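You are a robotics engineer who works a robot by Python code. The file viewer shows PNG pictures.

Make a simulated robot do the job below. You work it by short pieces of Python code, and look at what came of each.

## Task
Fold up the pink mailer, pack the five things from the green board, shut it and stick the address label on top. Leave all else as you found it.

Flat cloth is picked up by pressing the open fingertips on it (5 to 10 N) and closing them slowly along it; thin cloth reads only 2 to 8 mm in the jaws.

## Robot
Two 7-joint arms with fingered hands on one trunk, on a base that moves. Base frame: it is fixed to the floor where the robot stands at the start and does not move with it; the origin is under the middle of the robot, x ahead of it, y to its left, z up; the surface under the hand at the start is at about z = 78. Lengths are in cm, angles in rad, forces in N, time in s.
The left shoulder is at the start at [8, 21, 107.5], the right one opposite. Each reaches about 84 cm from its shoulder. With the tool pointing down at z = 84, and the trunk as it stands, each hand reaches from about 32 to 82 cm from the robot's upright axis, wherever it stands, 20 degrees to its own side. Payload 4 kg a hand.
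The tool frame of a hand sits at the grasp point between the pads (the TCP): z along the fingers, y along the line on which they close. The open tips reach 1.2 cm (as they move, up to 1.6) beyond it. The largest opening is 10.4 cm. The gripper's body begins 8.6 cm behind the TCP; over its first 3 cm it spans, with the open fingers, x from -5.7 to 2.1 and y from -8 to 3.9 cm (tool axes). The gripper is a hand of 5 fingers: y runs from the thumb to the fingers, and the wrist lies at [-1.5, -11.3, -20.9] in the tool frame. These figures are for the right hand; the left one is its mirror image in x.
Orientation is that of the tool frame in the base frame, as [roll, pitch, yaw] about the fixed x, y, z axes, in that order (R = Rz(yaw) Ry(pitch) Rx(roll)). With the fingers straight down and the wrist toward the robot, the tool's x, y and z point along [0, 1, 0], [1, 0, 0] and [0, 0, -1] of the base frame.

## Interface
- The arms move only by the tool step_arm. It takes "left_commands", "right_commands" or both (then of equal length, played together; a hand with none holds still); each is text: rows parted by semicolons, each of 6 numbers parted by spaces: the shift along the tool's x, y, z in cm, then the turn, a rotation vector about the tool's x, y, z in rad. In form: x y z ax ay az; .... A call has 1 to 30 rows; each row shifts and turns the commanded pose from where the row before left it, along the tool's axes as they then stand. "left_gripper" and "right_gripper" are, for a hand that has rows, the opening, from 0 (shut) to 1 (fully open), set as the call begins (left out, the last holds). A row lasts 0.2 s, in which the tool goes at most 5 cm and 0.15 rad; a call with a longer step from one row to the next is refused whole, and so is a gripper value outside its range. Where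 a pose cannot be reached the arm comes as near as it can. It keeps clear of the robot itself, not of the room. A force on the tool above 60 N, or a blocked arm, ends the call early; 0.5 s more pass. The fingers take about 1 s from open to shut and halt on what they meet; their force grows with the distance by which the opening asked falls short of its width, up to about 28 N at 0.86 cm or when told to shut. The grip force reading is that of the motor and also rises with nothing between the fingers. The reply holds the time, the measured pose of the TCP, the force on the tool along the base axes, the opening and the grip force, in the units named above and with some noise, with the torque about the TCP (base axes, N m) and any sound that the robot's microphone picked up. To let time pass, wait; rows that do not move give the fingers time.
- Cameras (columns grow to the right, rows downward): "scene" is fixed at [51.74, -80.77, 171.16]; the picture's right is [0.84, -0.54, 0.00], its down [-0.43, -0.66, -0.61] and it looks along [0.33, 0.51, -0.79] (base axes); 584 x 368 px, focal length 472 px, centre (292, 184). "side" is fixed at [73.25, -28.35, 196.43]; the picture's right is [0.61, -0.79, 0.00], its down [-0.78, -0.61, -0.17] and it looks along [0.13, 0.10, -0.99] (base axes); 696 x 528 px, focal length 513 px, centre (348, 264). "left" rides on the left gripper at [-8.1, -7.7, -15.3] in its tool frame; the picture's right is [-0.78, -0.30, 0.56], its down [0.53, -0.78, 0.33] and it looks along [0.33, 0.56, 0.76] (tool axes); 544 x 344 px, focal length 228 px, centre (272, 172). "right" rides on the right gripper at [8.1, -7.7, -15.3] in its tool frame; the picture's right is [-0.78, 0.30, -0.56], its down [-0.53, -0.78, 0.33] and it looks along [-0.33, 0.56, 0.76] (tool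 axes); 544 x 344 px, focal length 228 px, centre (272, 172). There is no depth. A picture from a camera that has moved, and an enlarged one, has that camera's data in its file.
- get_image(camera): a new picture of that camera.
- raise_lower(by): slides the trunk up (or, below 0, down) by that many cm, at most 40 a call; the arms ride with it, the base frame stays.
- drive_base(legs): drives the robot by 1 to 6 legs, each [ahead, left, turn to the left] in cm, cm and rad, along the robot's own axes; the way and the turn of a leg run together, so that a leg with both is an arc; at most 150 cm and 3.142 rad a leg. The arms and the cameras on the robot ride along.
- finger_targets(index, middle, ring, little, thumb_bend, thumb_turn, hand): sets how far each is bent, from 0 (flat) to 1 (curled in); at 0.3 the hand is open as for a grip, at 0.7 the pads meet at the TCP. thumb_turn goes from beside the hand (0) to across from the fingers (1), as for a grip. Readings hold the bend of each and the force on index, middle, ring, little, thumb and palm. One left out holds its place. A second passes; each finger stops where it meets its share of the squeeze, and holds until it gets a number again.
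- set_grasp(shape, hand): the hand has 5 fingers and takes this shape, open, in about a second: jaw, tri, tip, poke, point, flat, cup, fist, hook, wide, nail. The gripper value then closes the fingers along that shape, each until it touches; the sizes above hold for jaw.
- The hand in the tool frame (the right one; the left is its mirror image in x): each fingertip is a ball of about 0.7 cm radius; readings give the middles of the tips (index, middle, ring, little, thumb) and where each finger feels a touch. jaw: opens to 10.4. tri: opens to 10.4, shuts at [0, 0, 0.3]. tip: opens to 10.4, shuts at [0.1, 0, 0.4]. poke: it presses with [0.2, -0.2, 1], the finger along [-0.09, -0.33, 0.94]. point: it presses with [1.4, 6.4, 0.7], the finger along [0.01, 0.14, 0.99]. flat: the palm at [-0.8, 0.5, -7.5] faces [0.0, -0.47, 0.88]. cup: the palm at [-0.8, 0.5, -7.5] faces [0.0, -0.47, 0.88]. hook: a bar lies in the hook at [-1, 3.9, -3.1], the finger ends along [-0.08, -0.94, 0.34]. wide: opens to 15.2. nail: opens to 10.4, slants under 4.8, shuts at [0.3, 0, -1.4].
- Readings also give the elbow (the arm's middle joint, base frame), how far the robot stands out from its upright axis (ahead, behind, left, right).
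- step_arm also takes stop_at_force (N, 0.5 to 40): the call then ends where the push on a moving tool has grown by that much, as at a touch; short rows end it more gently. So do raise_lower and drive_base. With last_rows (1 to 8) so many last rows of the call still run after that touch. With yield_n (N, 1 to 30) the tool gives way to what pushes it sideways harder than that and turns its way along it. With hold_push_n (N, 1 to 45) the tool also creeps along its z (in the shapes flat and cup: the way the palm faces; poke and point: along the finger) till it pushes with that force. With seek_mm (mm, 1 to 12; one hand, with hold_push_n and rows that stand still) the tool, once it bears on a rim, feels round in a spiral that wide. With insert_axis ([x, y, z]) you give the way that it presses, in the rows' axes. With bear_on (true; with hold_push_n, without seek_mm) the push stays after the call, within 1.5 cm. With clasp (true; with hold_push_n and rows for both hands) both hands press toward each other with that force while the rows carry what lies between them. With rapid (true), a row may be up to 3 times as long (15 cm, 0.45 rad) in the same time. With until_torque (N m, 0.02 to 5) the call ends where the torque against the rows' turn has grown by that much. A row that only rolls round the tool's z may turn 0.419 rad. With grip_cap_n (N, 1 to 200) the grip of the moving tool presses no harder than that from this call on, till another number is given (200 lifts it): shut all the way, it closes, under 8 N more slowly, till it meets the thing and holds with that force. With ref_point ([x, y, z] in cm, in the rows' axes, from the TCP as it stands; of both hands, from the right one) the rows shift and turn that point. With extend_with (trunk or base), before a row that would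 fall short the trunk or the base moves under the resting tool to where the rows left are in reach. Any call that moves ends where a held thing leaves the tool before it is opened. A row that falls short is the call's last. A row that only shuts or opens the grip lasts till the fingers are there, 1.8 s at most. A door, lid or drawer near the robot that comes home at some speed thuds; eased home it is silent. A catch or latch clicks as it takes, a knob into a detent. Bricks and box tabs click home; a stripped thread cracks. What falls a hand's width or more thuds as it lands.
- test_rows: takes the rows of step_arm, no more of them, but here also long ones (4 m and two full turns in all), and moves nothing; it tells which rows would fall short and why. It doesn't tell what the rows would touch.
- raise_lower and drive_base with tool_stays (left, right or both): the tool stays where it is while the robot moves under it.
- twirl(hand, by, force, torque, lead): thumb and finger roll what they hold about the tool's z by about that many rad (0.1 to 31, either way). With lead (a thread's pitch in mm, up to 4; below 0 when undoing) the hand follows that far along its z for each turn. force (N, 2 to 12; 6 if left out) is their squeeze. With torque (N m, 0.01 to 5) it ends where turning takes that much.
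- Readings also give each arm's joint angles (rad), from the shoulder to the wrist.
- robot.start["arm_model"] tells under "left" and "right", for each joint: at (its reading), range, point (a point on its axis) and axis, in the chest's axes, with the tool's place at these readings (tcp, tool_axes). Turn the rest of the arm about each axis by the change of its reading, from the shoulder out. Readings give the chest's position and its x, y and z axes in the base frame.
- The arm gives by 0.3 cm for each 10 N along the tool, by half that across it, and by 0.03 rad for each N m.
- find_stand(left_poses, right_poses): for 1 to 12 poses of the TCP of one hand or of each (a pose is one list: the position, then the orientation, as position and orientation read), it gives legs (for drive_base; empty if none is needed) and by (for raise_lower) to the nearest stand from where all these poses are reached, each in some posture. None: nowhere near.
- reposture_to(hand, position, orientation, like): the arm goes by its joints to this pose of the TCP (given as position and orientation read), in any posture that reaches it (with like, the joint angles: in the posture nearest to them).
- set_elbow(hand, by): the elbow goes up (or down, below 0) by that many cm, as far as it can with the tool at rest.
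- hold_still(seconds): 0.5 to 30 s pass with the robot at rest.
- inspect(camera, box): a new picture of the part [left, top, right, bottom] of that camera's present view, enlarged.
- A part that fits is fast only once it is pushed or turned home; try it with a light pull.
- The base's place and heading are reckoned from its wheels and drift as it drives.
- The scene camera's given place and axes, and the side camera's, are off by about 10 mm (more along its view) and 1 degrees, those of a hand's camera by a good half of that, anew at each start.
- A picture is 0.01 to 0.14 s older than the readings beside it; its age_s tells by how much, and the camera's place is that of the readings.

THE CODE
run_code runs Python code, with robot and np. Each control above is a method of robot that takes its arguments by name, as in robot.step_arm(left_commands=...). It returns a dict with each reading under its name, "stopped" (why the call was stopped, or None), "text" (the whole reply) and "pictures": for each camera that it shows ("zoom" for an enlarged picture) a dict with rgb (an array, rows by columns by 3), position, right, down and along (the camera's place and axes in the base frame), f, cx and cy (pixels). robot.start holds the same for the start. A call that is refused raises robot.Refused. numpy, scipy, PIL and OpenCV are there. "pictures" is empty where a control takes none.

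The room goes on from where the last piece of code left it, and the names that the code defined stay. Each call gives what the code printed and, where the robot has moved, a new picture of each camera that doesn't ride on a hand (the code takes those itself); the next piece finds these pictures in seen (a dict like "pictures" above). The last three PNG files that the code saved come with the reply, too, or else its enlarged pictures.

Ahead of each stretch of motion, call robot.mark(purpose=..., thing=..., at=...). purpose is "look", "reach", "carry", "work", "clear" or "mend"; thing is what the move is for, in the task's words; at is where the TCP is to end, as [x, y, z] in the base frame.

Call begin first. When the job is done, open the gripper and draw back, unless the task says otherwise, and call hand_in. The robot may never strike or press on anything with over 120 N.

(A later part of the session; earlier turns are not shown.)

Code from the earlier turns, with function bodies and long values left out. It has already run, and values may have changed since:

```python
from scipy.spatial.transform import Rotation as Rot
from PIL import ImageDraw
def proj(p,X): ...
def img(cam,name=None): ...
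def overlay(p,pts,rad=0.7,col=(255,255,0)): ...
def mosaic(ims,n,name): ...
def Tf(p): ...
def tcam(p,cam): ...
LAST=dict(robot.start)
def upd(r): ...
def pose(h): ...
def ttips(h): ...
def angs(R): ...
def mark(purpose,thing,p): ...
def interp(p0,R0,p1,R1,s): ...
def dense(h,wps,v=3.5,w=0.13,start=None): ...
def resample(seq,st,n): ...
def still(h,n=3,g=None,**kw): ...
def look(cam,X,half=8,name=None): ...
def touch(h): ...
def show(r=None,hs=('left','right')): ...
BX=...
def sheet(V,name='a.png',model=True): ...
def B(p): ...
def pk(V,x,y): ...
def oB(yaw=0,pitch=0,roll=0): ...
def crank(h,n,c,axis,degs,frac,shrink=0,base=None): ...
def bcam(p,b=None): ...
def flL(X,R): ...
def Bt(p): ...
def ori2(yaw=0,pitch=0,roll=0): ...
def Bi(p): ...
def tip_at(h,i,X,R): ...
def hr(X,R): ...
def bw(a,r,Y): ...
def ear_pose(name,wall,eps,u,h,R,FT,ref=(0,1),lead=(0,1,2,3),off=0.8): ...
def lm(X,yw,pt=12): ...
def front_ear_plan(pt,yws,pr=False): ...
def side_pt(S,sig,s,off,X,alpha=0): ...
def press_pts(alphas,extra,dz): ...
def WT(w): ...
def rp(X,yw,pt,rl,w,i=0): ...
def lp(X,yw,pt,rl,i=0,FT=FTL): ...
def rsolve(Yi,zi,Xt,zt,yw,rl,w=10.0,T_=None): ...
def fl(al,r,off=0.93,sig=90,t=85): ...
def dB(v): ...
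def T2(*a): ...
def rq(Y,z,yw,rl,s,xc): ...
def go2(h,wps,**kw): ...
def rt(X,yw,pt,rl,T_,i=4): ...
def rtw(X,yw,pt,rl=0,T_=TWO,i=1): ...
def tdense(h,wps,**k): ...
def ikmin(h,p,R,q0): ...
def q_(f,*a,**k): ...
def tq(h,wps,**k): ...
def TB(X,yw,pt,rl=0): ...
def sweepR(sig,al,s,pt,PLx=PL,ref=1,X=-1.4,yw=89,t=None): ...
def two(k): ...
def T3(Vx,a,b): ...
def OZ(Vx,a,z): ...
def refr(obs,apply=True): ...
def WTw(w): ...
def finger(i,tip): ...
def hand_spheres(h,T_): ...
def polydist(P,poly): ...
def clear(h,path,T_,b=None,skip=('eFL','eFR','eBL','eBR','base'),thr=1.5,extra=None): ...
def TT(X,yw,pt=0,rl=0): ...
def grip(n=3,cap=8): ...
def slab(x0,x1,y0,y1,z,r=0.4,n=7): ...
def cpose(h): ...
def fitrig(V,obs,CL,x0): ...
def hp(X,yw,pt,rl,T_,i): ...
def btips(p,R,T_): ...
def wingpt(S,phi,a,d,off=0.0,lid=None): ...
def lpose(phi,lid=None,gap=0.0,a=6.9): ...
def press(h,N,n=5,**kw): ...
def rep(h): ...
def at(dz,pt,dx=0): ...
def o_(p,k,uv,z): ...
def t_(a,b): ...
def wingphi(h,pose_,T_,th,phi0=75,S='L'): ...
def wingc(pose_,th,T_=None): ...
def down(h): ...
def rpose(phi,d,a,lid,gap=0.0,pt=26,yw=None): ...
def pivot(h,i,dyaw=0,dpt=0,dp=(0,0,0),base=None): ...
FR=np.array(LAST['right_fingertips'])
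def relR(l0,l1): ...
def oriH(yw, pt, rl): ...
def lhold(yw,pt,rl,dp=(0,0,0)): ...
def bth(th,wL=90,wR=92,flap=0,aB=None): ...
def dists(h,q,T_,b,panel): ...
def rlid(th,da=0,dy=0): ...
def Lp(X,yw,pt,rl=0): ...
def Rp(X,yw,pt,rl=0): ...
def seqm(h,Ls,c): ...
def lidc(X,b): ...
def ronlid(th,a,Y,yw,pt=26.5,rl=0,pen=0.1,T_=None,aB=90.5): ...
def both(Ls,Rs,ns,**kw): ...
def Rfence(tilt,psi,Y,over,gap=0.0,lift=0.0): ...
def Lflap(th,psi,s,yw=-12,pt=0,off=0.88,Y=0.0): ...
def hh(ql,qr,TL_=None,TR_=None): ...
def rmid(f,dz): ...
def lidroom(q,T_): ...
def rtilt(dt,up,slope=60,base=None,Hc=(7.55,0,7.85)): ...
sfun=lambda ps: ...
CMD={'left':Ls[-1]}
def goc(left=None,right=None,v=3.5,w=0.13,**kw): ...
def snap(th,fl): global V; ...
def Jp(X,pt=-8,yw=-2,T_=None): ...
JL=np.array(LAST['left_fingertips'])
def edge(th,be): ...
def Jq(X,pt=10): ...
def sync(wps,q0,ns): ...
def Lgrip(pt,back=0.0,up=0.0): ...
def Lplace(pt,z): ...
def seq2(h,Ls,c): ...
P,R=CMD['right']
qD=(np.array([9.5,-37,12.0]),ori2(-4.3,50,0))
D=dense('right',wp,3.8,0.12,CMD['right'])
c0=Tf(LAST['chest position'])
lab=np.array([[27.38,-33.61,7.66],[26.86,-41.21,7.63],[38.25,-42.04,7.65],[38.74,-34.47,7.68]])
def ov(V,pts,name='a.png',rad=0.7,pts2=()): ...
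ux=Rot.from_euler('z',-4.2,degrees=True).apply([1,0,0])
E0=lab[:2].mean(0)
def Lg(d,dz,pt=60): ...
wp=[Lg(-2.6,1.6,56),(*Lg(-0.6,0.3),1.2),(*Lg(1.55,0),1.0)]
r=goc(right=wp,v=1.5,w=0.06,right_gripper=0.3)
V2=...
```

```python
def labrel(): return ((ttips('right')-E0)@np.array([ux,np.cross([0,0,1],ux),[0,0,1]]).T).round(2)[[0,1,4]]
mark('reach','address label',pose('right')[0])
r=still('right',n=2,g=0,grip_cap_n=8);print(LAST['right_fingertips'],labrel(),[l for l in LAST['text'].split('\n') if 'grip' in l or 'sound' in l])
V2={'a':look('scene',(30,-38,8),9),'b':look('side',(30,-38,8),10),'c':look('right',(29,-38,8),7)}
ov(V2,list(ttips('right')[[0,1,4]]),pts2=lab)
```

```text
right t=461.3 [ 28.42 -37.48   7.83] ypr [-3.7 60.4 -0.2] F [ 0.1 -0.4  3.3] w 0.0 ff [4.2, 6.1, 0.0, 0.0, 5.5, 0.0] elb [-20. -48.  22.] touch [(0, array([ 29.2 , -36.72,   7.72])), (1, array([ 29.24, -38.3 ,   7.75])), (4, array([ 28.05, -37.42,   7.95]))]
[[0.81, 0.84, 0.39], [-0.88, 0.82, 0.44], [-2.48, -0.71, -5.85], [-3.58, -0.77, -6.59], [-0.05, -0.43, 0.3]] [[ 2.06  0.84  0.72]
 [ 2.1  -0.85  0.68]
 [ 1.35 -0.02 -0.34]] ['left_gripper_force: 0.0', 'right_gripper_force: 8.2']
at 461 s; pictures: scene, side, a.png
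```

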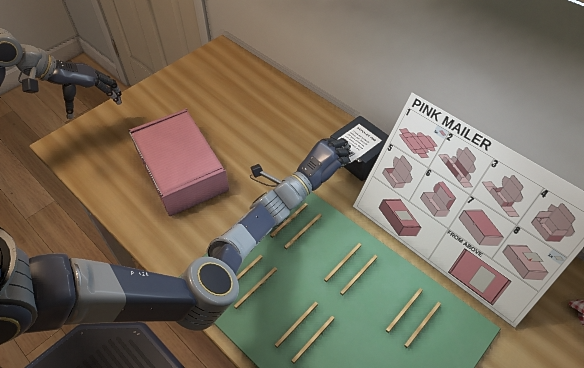

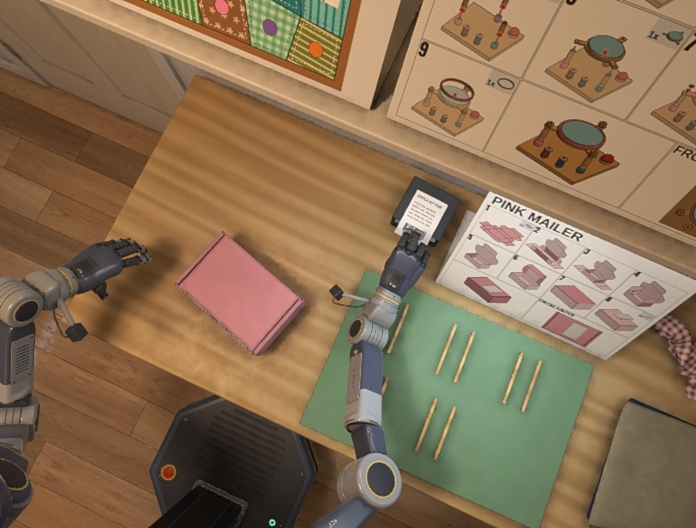

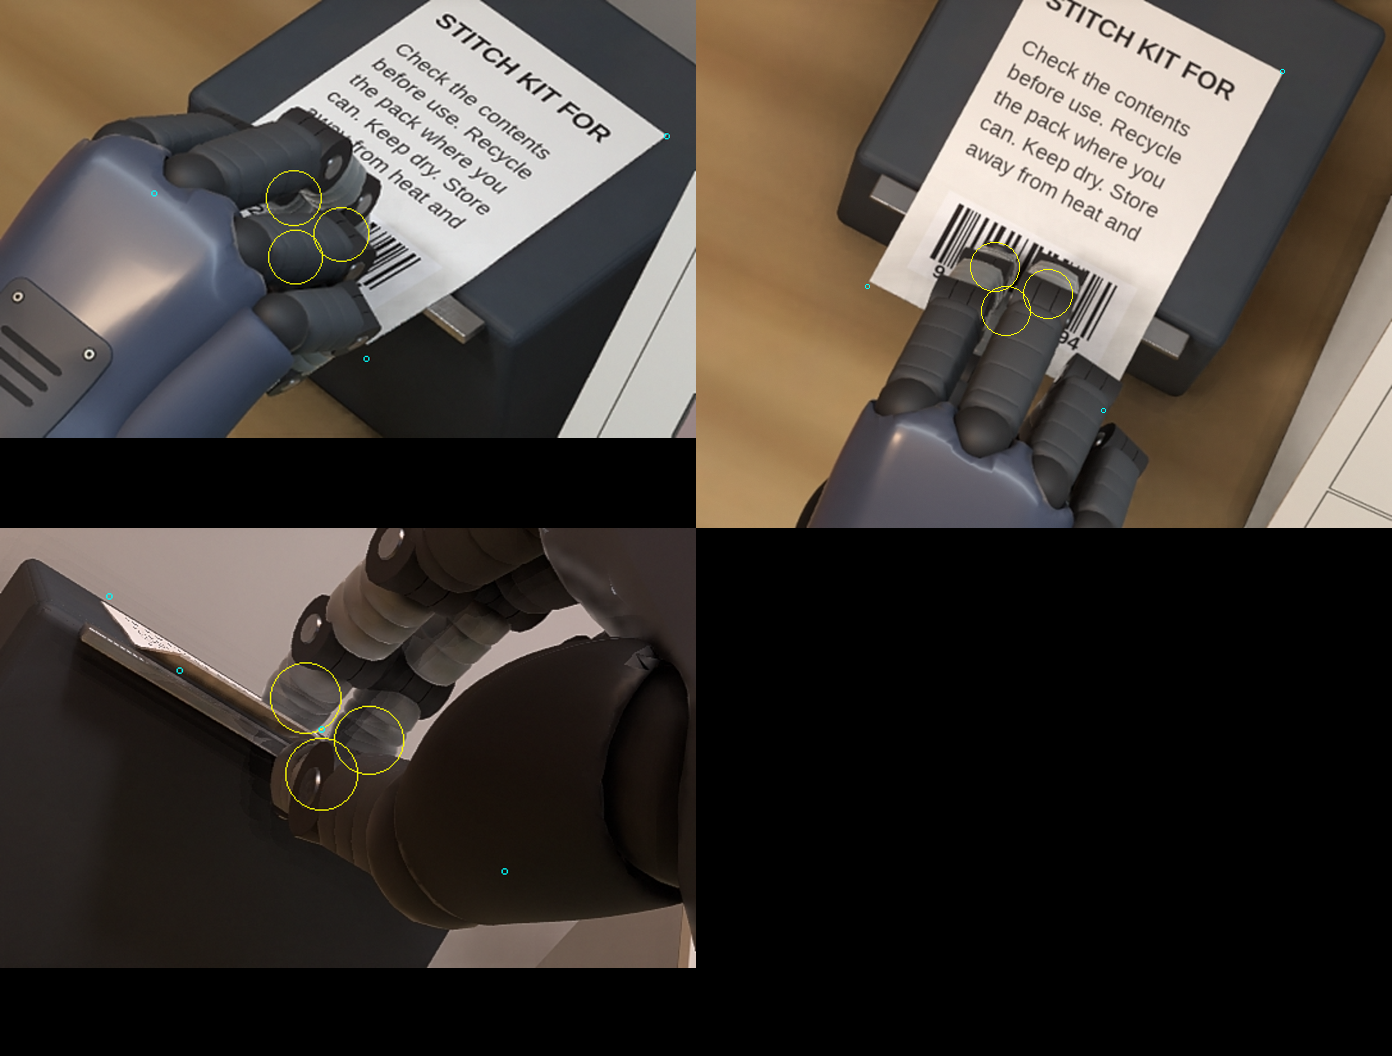

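```python
P,R=CMD['right'];q1=(P+0.9*ux+[0,0,3.0],R)
mark('carry','address label',q1[0])
r=goc(right=[q1],v=0.5,stop_at_force=6);print(LAST['right_fingertips'],labrel())
V2={'a':look('scene',(32,-38,9),10),'b':look('side',(32,-38,8),11),'c':look('right',(32,-38,9),9)}
ov(V2,list(ttips('right')[[0,1,4]]),pts2=lab)
```

```text
right t=463.4 [ 29.43 -37.53  10.66] ypr [-3.7 60.1 -0.3] F [0.6 0.7 0.1] w 0.0 ff [3.6, 3.9, 0.0, 0.0, 8.2, 0.1] elb [-20. -49.  23.] touch [(0, array([ 29.82, -36.75,  10.69])), (1, array([ 29.69, -38.41,  10.63])), (4, array([ 29.85, -37.61,  10.54]))]
[[0.78, 0.68, 0.35], [-0.98, 0.62, 0.45], [-2.54, -0.38, -6.62], [-3.7, -0.45, -7.04], [-0.05, -0.43, 0.3]] [[ 2.95  0.83  3.43]
 [ 3.01 -0.93  3.33]
 [ 2.36 -0.01  2.49]]
at 463 s; pictures: scene, side, a.png
```

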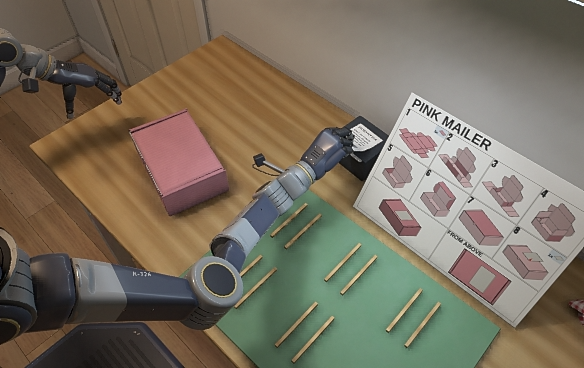

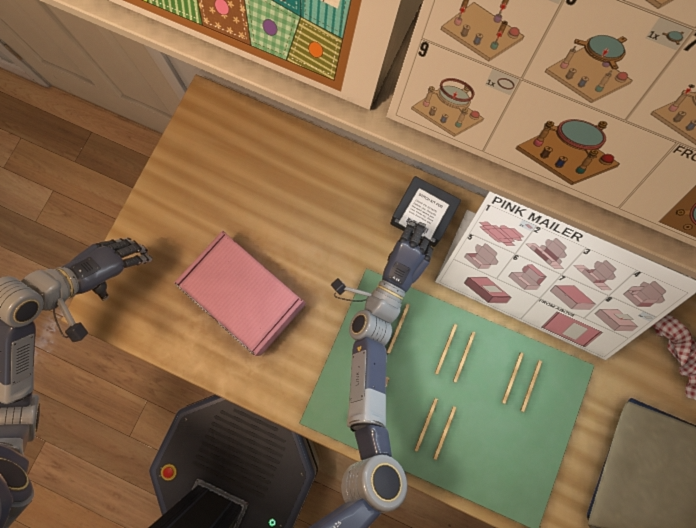

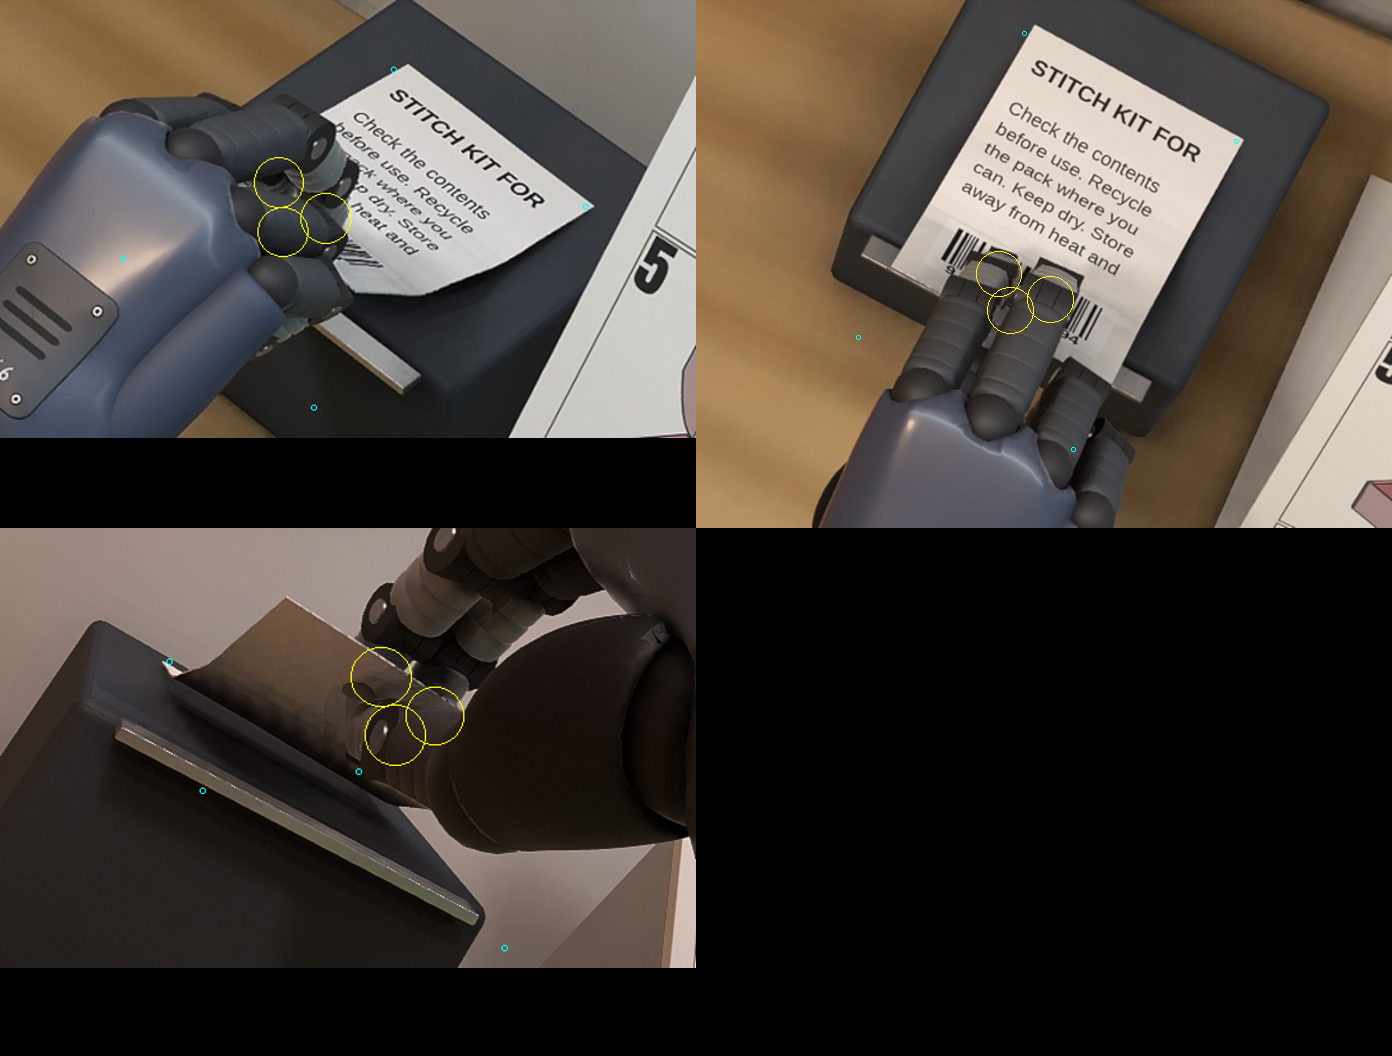

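```python
P,R=CMD['right'];qPre=TB((-2.5,-2.0,19.0),0,55)
wp=[(P+[-0.3,0,4],R,1.6),(P+[-2,0.8,8.6],R,2.0),(np.array([20,-31,20.0]),ori2(-6,58,0)),(np.array([6,-15.5,20.0]),ori2(-13,56,0)),(*qPre,2.5)]
print(tq('right',wp+[TB((-3.5,-2,10.2),0,50)]),seq2('right',[w[:2] for w in wp]+[TB((-3.5,-2,10.2),0,50),TB((-9,-2,10.2),0,50)],c0))
print(hh(pose('left'),qPre,JL,WT(0)))
```

```text
(22, 'every row is in reach') [(0.78, [-23, -48, 19]), (1.02, [-25, -45, 16]), (1.17, [-30, -42, 13]), (0.82, [-33, -35, 11]), (0.6, [-36, -30, 11]), (0.59, [-38, -31, 11]), (0.44, [-39, -31, 11])]
(4.1, 'camera', 'camera')
at 463 s; pictures: scene, side
```

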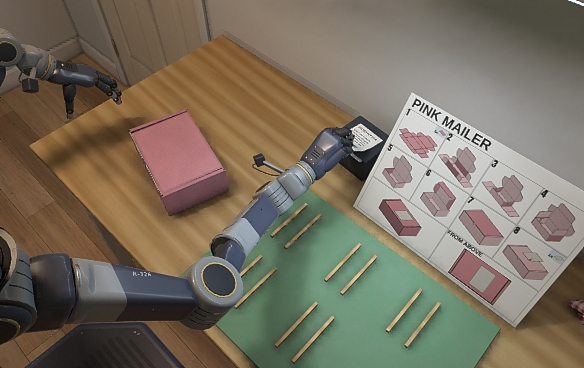

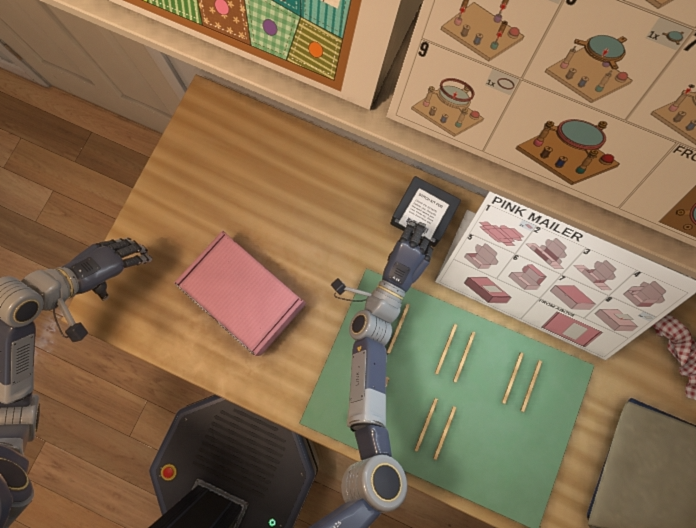

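```python
def Lpress(X,Y,z,yw=-70,pt=-8): return hp((X,Y,z),yw,pt,0,JL,1)
qReady=Lpress(3,7,14.5);CMD['left']=pose('left')
print(seq2('left',[qReady,Lpress(3,-2,8.8),Lpress(-3.5,-2,8.8)],c0),tq('left',[qReady,Lpress(3,-2,8.8),Lpress(-3.5,-2,8.8)]),btips(*qReady,JL).round(1).tolist())
DR=dense('right',wp,3.3,0.1,CMD['right']);q0=CMD['left'];qm=interp(q0[0],q0[1],qReady[0],qReady[1],0.5);qm=(qm[0]+[0,1,1.5],qm[1])
DL=resample(dense('left',[qm,qReady],3.3,0.1,q0),q0,len(DR));print(len(DR),min(hh(a,b,JL,WT(0))[0] for a,b in zip(DL,DR)),clear('left',DL,JL,thr=4))
mark('carry','address label',qPre[0])
r=goc(left=DL,right=DR,v=4.9,w=0.149);print(LAST['right_fingertips'])
V2={'a':look('scene',B((0,-2,13)),16),'b':look('side',B((0,-2,12)),16),'c':tcam(img('right'),'right'),'d':tcam(img('left'),'left')}
ov(V2,list(ttips('right')[[0,1,4]]),pts2=[B((x,y,7.9)) for x in(-5.7,5.7) for y in(1.8,-5.8)])
```

```text
[(0.51, [-21, 25, 33]), (0.66, [-21, 22, 29]), (0.68, [-25, 26, 29])] (15, 'every row is in reach') [[1.2, 6.8, 14.8], [3.0, 7.0, 14.5], [4.6, 7.5, 15.1], [6.1, 8.3, 17.0], [-2.6, 17.3, 16.3]]
20 6.7 {}
left t=468.6 [ 4.79  4.34 15.81] ypr [-85.7  -7.7  -0.1] F [-0.1 -0.4  0.1] w 10.06 ff [0.0, 0.0, 0.1, 0.0, 0.0, 0.1] elb [-21.  21.  27.] touch None
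right t=468.6 [-1.43 -9.14 18.53] ypr [-15.3  55.   -0.4] F [-0.5 -0.5  0.6] w 0.0 ff [3.4, 3.8, 0.1, 0.0, 7.7, 0.0] elb [-24. -34.  16.] touch [(0, array([-0.83, -8.44, 18.5 ])), (1, array([ -1.43, -10.04,  18.54])), (4, array([-1.06, -9.27, 18.38]))]
[[0.78, 0.68, 0.35], [-0.98, 0.62, 0.45], [-2.54, -0.38, -6.62], [-3.7, -0.45, -7.04], [-0.05, -0.43, 0.3]]
at 469 s; pictures: scene, side, a.png
```

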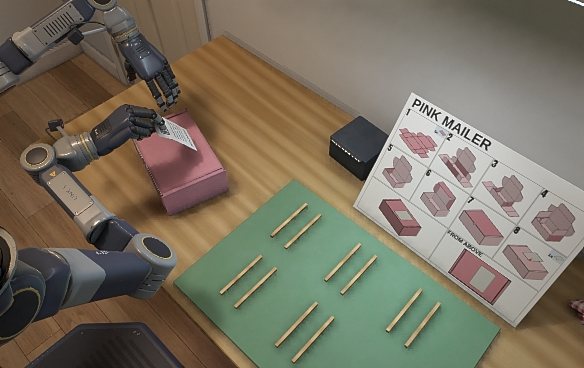

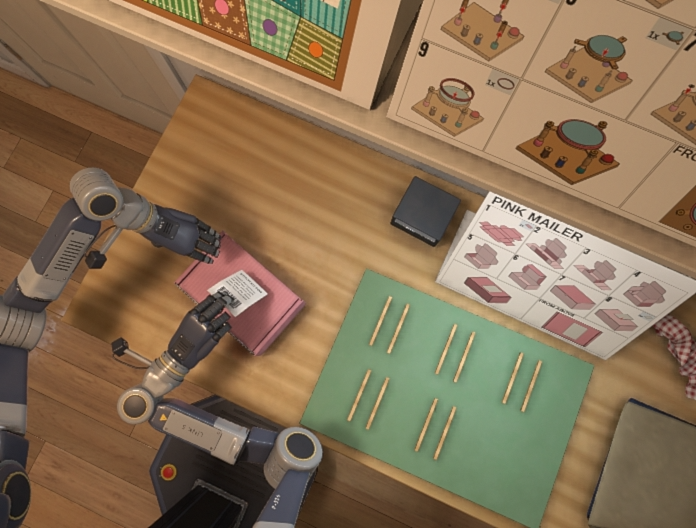

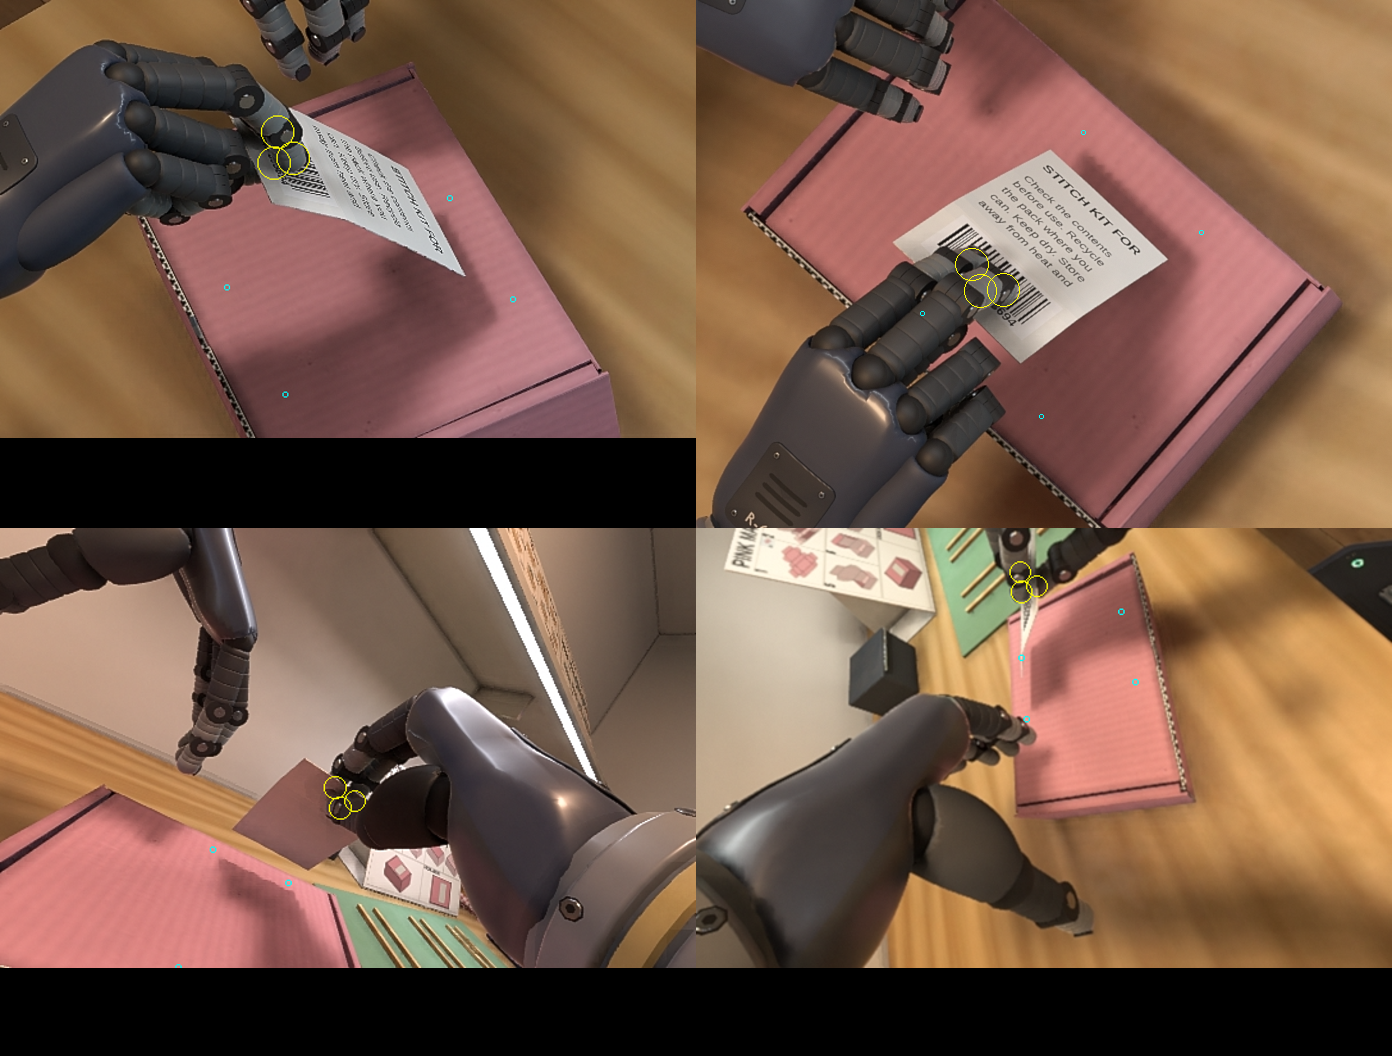

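```python
CO={}
for n,a,b in[('fr',(465,276),(1167,259)),('fl',(409,169),(1047,151)),('nr',(271,202),(1020,361))]: CO[n]=T2(pk(V2,*a),pk(V2,*b));print(n,CO[n])
print('nl',T2(pk(V2,893,243),pk(V2,305,758)),'pinch',Bi(touch('right')[4]).round(2))
V={'a':look('side',B((0,0,8)),17),'b':look('scene',B((0,0,6)),20)}
BX.update(aB=90.7,aF=90);BX.update(bth(-1.2,flap=88));sheet(V,'b.png',True)
```

```text
fr (array([ 3.71, -5.94, 10.86]), array([0.3, 0.4]))
fl (array([ 4.01,  1.67, 10.97]), array([1.8, 2.1]))
nr (array([-3.5 , -5.73, 19.48]), array([1.5, 1.7]))
nl (array([-3.17,  1.83, 19.6 ]), array([1.6, 0.9])) pinch [-2.01 -2.07 18.38]
at 469 s; pictures: b.png
```

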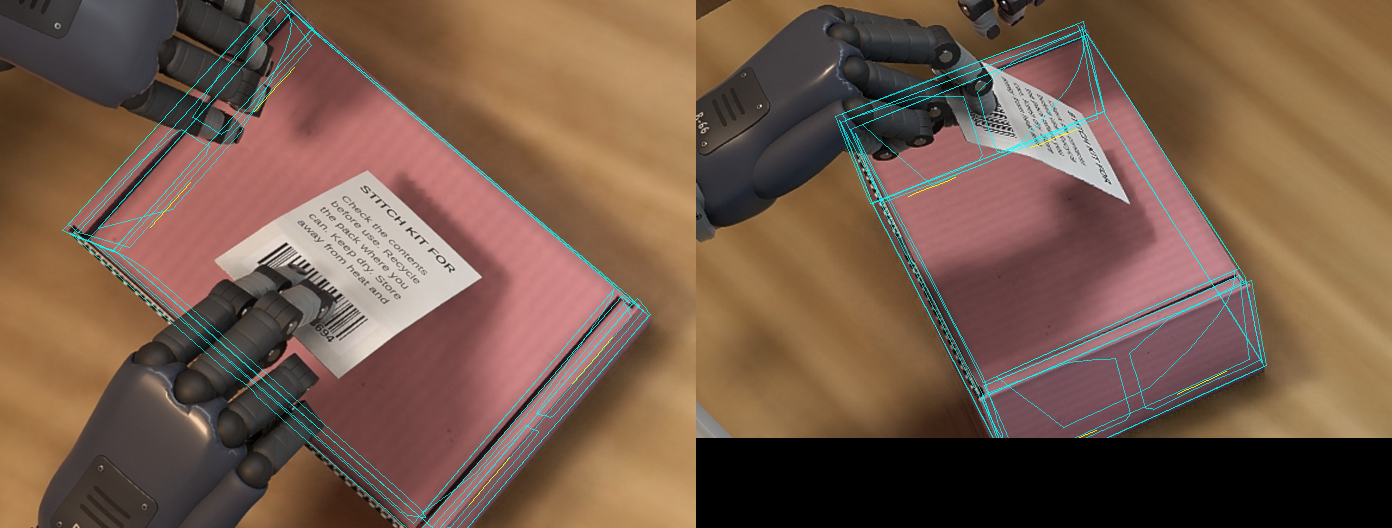

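```python
Pc,Rc=CMD['right'];Pm,Rm=pose('right');pin=Rm.T@(touch('right')[4]-Pm);off=Pc-Pm;a0=angs(Rc);print(pin,off,a0)
def Rlab(X,z,pt,Y=-2.25):
    R=ori2(a0[0]+2.0,pt,0);return B((X,Y,z))-R@pin+off,R
wp=[Rlab(-0.3,16.0,55),Rlab(-1.5,14.2,54),Rlab(-2.5,12.3,52),Rlab(-3.1,10.5,50)]
mark('carry','address label',wp[-1][0])
r=goc(right=wp,v=0.9,stop_at_force=4);rep('right')
def lsnap():
    global V2
    V2={'a':look('scene',B((0,-2,9)),14),'b':look('side',B((0,-2,8)),14),'c':look('right',B((0,-2,8)),12),'d':tcam(img('left'),'left')}
    ov(V2,[],pts2=[B((x,y,7.9)) for x in(-5.7,5.7) for y in(1.65,-5.95)])
lsnap()
```

```text
[-0.03  0.11  0.41] [-0.07  0.06  0.47] [-15.67  55.     0.  ]
right t=472.7 [-2.69 -8.96 10.96] ypr [-13.9  50.1   0. ] F [-1.3  0.8  0.6] w 0.0 ff [3.6, 3.8, 0.0, 0.1, 7.6, 0.1] elb [-27. -35.  13.] touch [(0, array([-2.11, -8.12, 10.81])), (1, array([-2.63, -9.98, 10.81])), (4, array([-2.38, -8.96, 10.76]))]
   box F [-0.3   0.09  1.18] touch [(0, [-3.3, -1.2, 10.8]), (1, [-3.3, -3.2, 10.8]), (4, [-3.4, -2.1, 10.8])] tips [[-2.9, -1.3, 11.3], [-2.9, -3.2, 11.1], [-8.9, -4.9, 14.9], [-9.2, -6.1, 15.1], [-3.7, -2.3, 10.4]]
at 473 s; pictures: scene, side, a.png
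```

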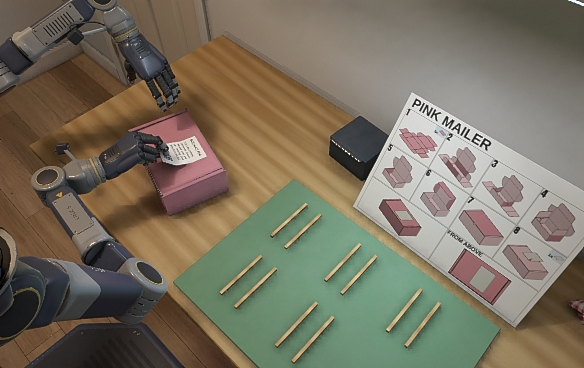

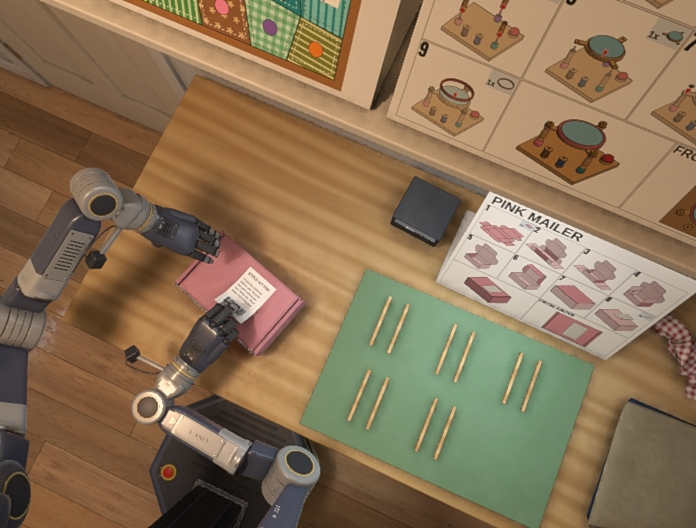

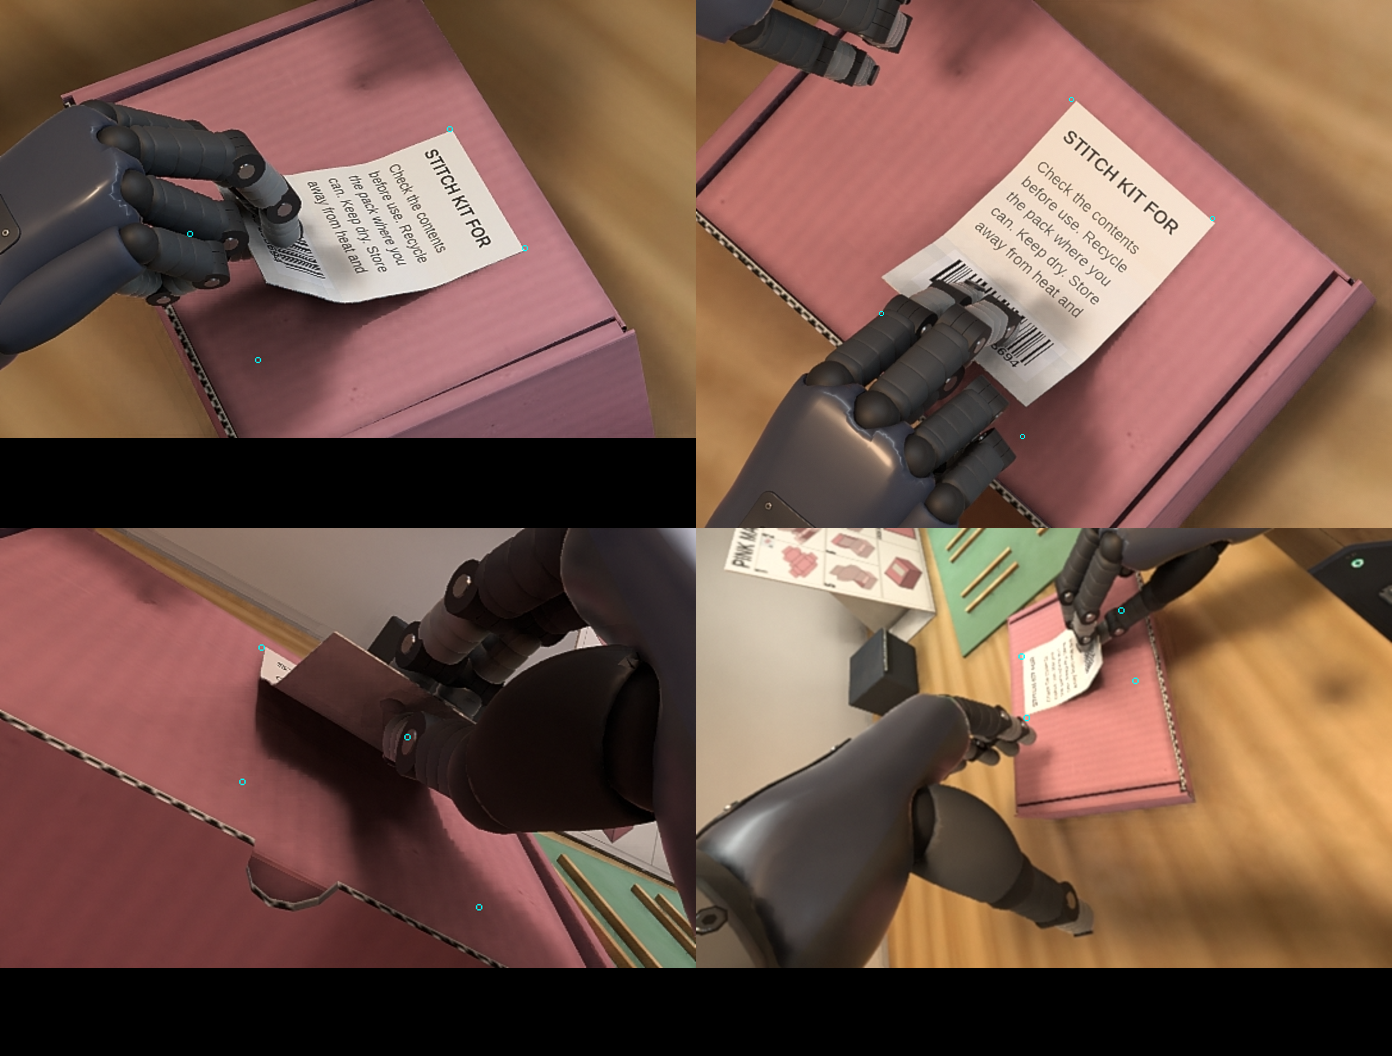

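```python
wp=[Lpress(3.7,1.5,12.3),Lpress(3.9,-1.8,10.2),(*Lpress(3.9,-2.1,9.2),1.0)]
print([hh(w[:2],pose('right'),JL,np.array(LAST['right_fingertips'])) for w in wp])
mark('work','address label',Lpress(3.9,-2.1,8.7)[0])
r=goc(left=wp,v=2.8);rep('left')
r=still('left',n=3,hold_push_n=8,insert_axis=down('left'));rep('left')
lsnap()
```

```text
Traceback (most recent call last):
  File "code259", line 2, in <module>
    print([hh(w[:2],pose('right'),JL,np.array(LAST['right_fingertips'])) for w in wp])
           ~~^^^^^^^^^^^^^^^^^^^^^^^^^^^^^^^^^^^^^^^^^^^^^^^^^^^^^^^^^^^
  File "code230", line 11, in hh
    A,NA=hand_spheres('left',FL if TL_ is None else TL_);Bb,NB=hand_spheres('right',FR if TR_ is None else TR_)
                                                               ~~~~~~~~~~~~^^^^^^^^^^^^^^^^^^^^^^^^^^^^^^^^^^^^
  File "code133", line 16, in hand_spheres
    J=finger(i,T_[i]);seg(J[0],J[1],1.15,1.0,nm+'1',5);seg(J[1],J[2],1.0,0.88,nm+'2');seg(J[2],J[3],0.88,0.75,nm+'3',3)
  File "code133", line 8, in finger
    a=0 if ch>=L1+L2+L3 else brentq(lambda a:np.linalg.norm(f(a))-ch,0,2.0);e=f(a);b=np.arctan2(v[1],v[0])-np.arctan2(e[1],e[0])
                             ~~~~~~^^^^^^^^^^^^^^^^^^^^^^^^^^^^^^^^^^^^^^^^
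ValueError: f(a) and f(b) must have different signs
at 473 s; pictures: none, as the robot has not moved
```

```python
cl=[hh(w[:2],pose('right'),JL,WT(0)) for w in wp];print(cl);assert min(c[0] for c in cl)>0.3
mark('work','address label',Lpress(3.9,-2.1,8.7)[0])
r=goc(left=wp,v=2.8);rep('left')
r=still('left',n=3,hold_push_n=8,insert_axis=down('left'));rep('left')
lsnap()
```

```text
[(3.4, 'index3', 'index2'), (2.3, 'index2', 'middle2'), (2.1, 'index2', 'middle2')]
left t=474.4 [ 3.13 -4.94 10.32] ypr [-85.7  -7.8  -0.1] F [ 0.2 -0.2  0.5] w 10.06 ff [0.0, 0.0, 0.0, 0.0, 0.0, 0.1] elb [-21.  18.  24.] touch None
   box F [-0.1  -0.42  0.  ] touch [] tips [[2.2, -2.4, 9.2], [3.8, -1.8, 9.1], [5.5, -1.4, 9.5], [6.9, -0.9, 11.4], [-1.2, 8.8, 10.9]]
left t=475.5 [ 3.28 -4.94  9.8 ] ypr [-85.7  -7.1   0.4] F [-1.5  0.6  7.6] w 10.04 ff [0.0, 7.5, 0.1, 0.0, 0.0, 0.0] elb [-21.  18.  23.] touch [(1, array([  5.15, -10.72,   7.98]))]
   box F [-0.33  0.36  3.69] touch [(1, [4.4, -1.8, 8.0])] tips [[2.4, -2.4, 8.7], [4.0, -1.7, 8.7], [5.6, -1.4, 9.1], [7.1, -0.8, 11.0], [-1.1, 8.9, 10.3]]
at 476 s; pictures: scene, side, a.png
```

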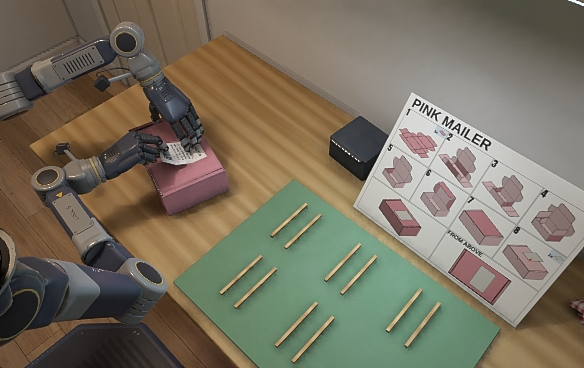

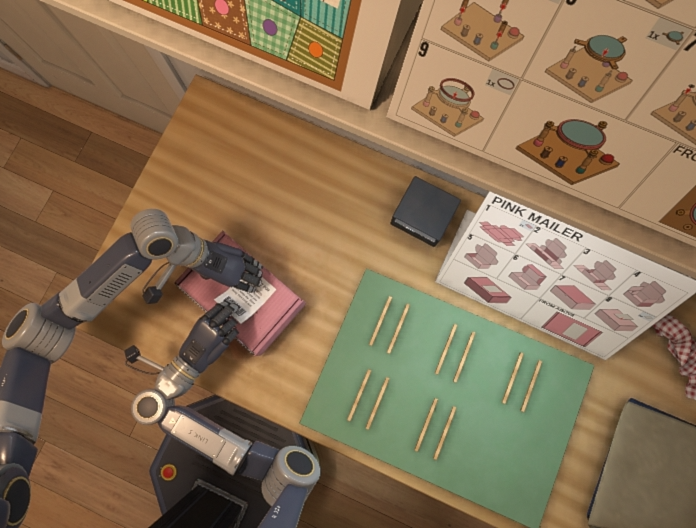

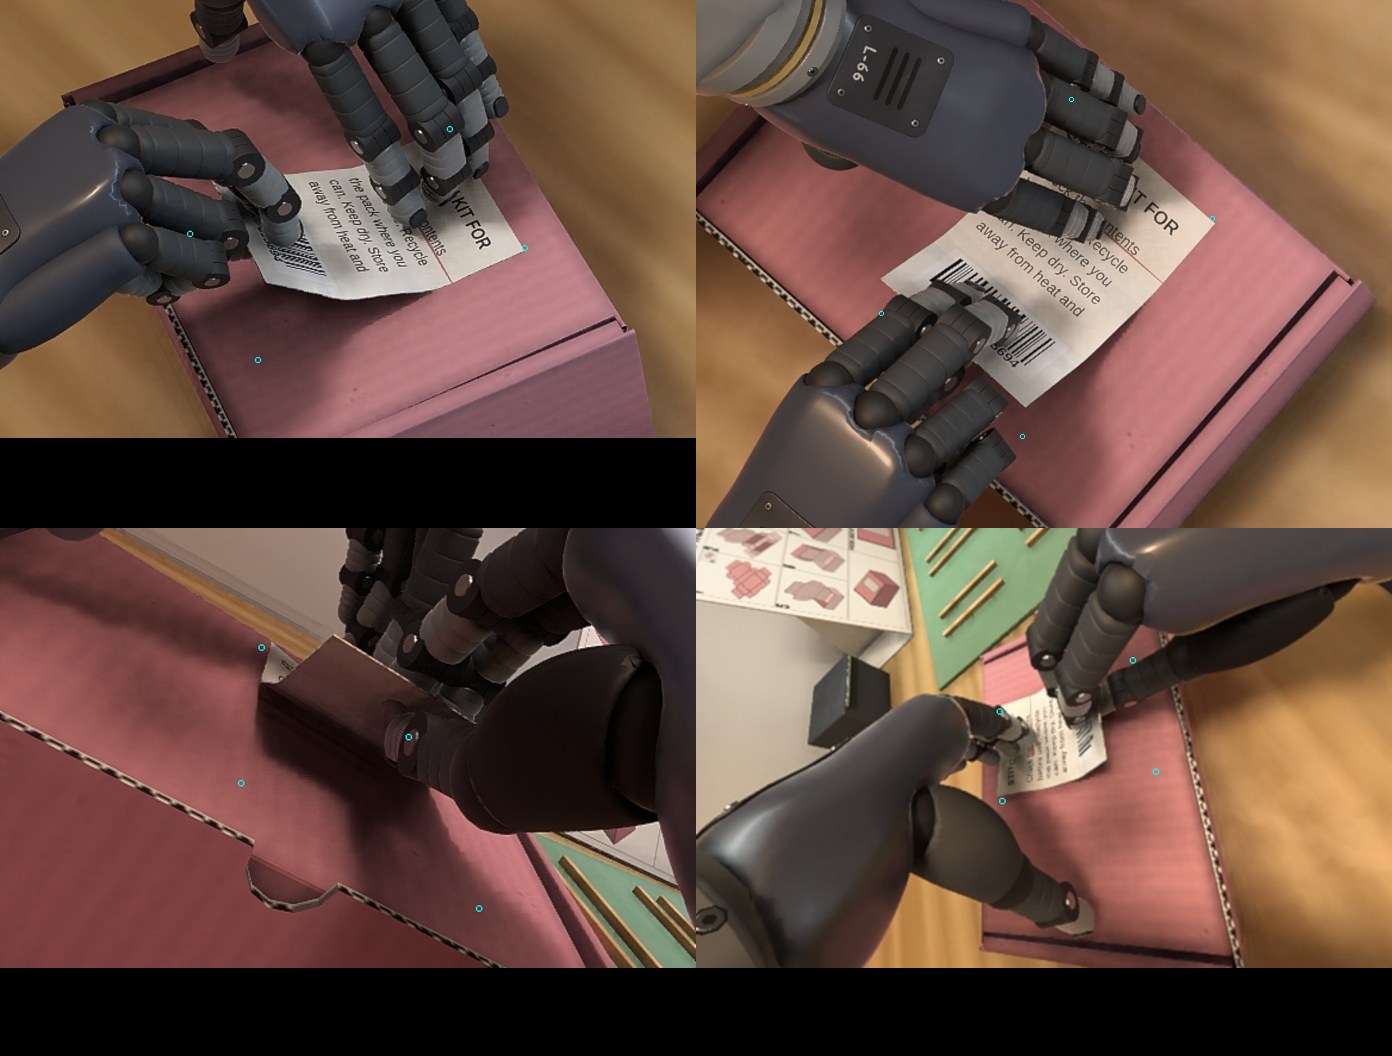

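```python
P,R=CMD['right'];qRest=(np.array([0.,-31,19]),ori2(-2,45,0))
wp=[(P+dB((-0.3,0,0.2)),R,0.2),(P+dB((-2.5,0,0.3)),R,1.1),(P+dB((-4.5,-0.8,1.0)),R,1.5),(P+dB((-4.5,-7,5.0)),ori2(-10,48,0)),qRest]
print(tq('right',wp),seq2('right',[w[:2] for w in wp],c0),clear('right',dense('right',wp,3.3,0.1,CMD['right']),WT(2.6),thr=1.5))
mark('clear','address label',qRest[0])
r=goc(right=wp,v=3.3,right_gripper=0.25);print(LAST['left_finger forces']);lsnap()
```

```text
(17, 'every row is in reach') [(0.57, [-37, -32, 11]), (0.55, [-38, -32, 10]), (0.49, [-39, -32, 10]), (0.58, [-41, -38, 10]), (0.4, [-47, -40, 10])] {'lid': (0.9, 'thumb', 0), 'front': (1.0, 'thumb', 4), 'flap': (1.2, 'thumb', 4)}
right t=479.8 [ -0.12 -30.94  18.79] ypr [-2.  45.2 -0.1] F [ 0.2 -0.3 -0.9] w 2.62 ff [0.2, 0.0, 0.1, 0.1, 0.2, 0.0] elb [-48. -37.  10.] touch None
[0.0, 7.0, 0.0, 0.1, 0.0, 0.0]
at 480 s; pictures: scene, side, a.png
```

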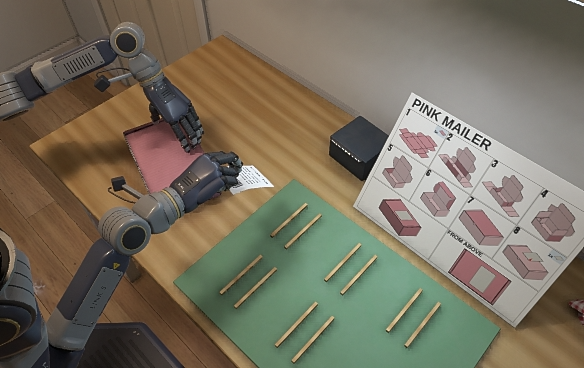

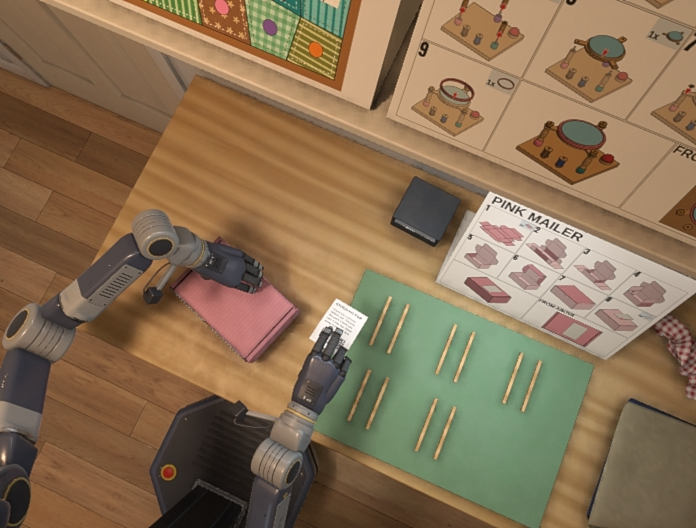

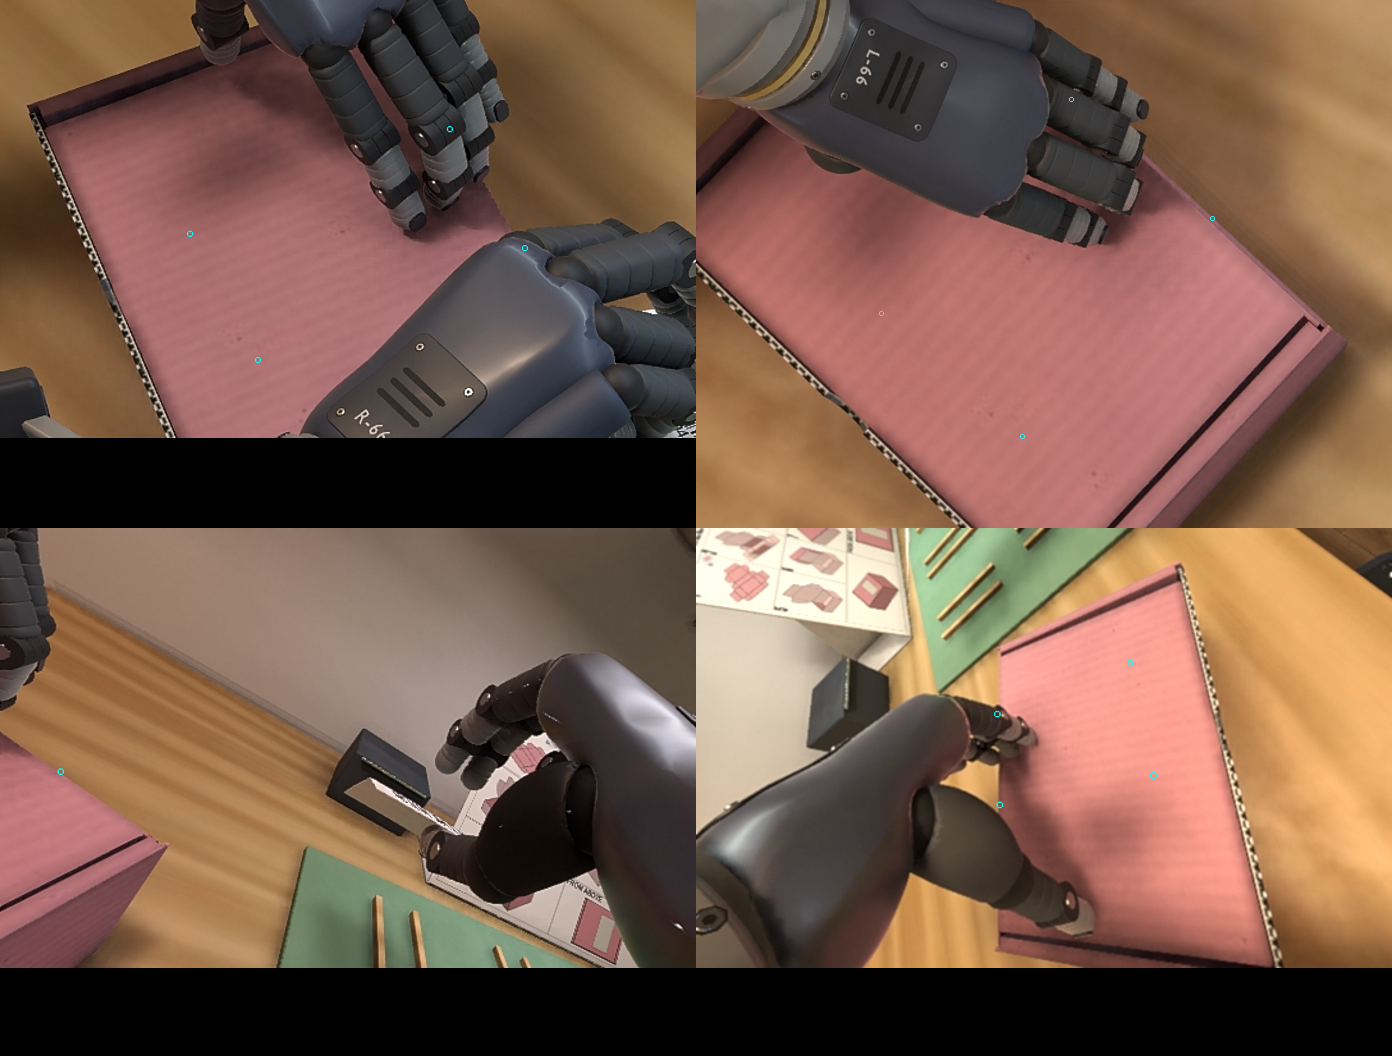

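```python
print([l for l in LAST['text'].split('\n') if l.startswith('right_')])
T=ttips('right')[4]
V2={'a':look('scene',T+[3,0,0],8),'b':look('side',T+[3,0,0],9),'c':look('right',T+[1,0,0],4),'d':look('right',T+[3,0,0],8)}
sheet(V2,'a.png',False);ov(V2,list(ttips('right')[[0,1,4]]),name='b.png');print(ttips('right').round(2))
```

```text
['right_position: [73.18, -24.06, 96.79]', 'right_orientation: [2.353, 0.001, 1.759]', 'right_ft_force: [0.3, -0.2, -0.9]', 'right_wrist_torque: [-0.01, 0.02, 0.01]', 'right_width: 2.62', 'right_gripper_force: 0.1', 'right_shape: tri', 'right_bend: [0.6, 0.6, 0.95, 0.96, 0.6, 1.0]', 'right_finger forces: [0.2, 0.0, 0.1, 0.1, 0.2, 0.0]', 'right_fingertips: [[0.83, 2.0, 0.31], [-0.94, 2.02, 0.37], [-2.52, -0.65, -5.58], [-3.64, -0.78, -6.16], [0.03, -2.16, 0.25]]', 'right_joint angles: [0.367, -0.145, -0.609, 2.168, -0.487, -0.651, 0.351]', 'right_elbow: [27.54, -40.45, 88.03]']
[[  1.54 -30.17  19.99]
 [  1.53 -31.94  19.96]
 [ -4.62 -33.3   22.26]
 [ -5.16 -34.4   22.58]
 [ -1.46 -30.87  17.08]]
at 480 s; pictures: a.png, b.png
```

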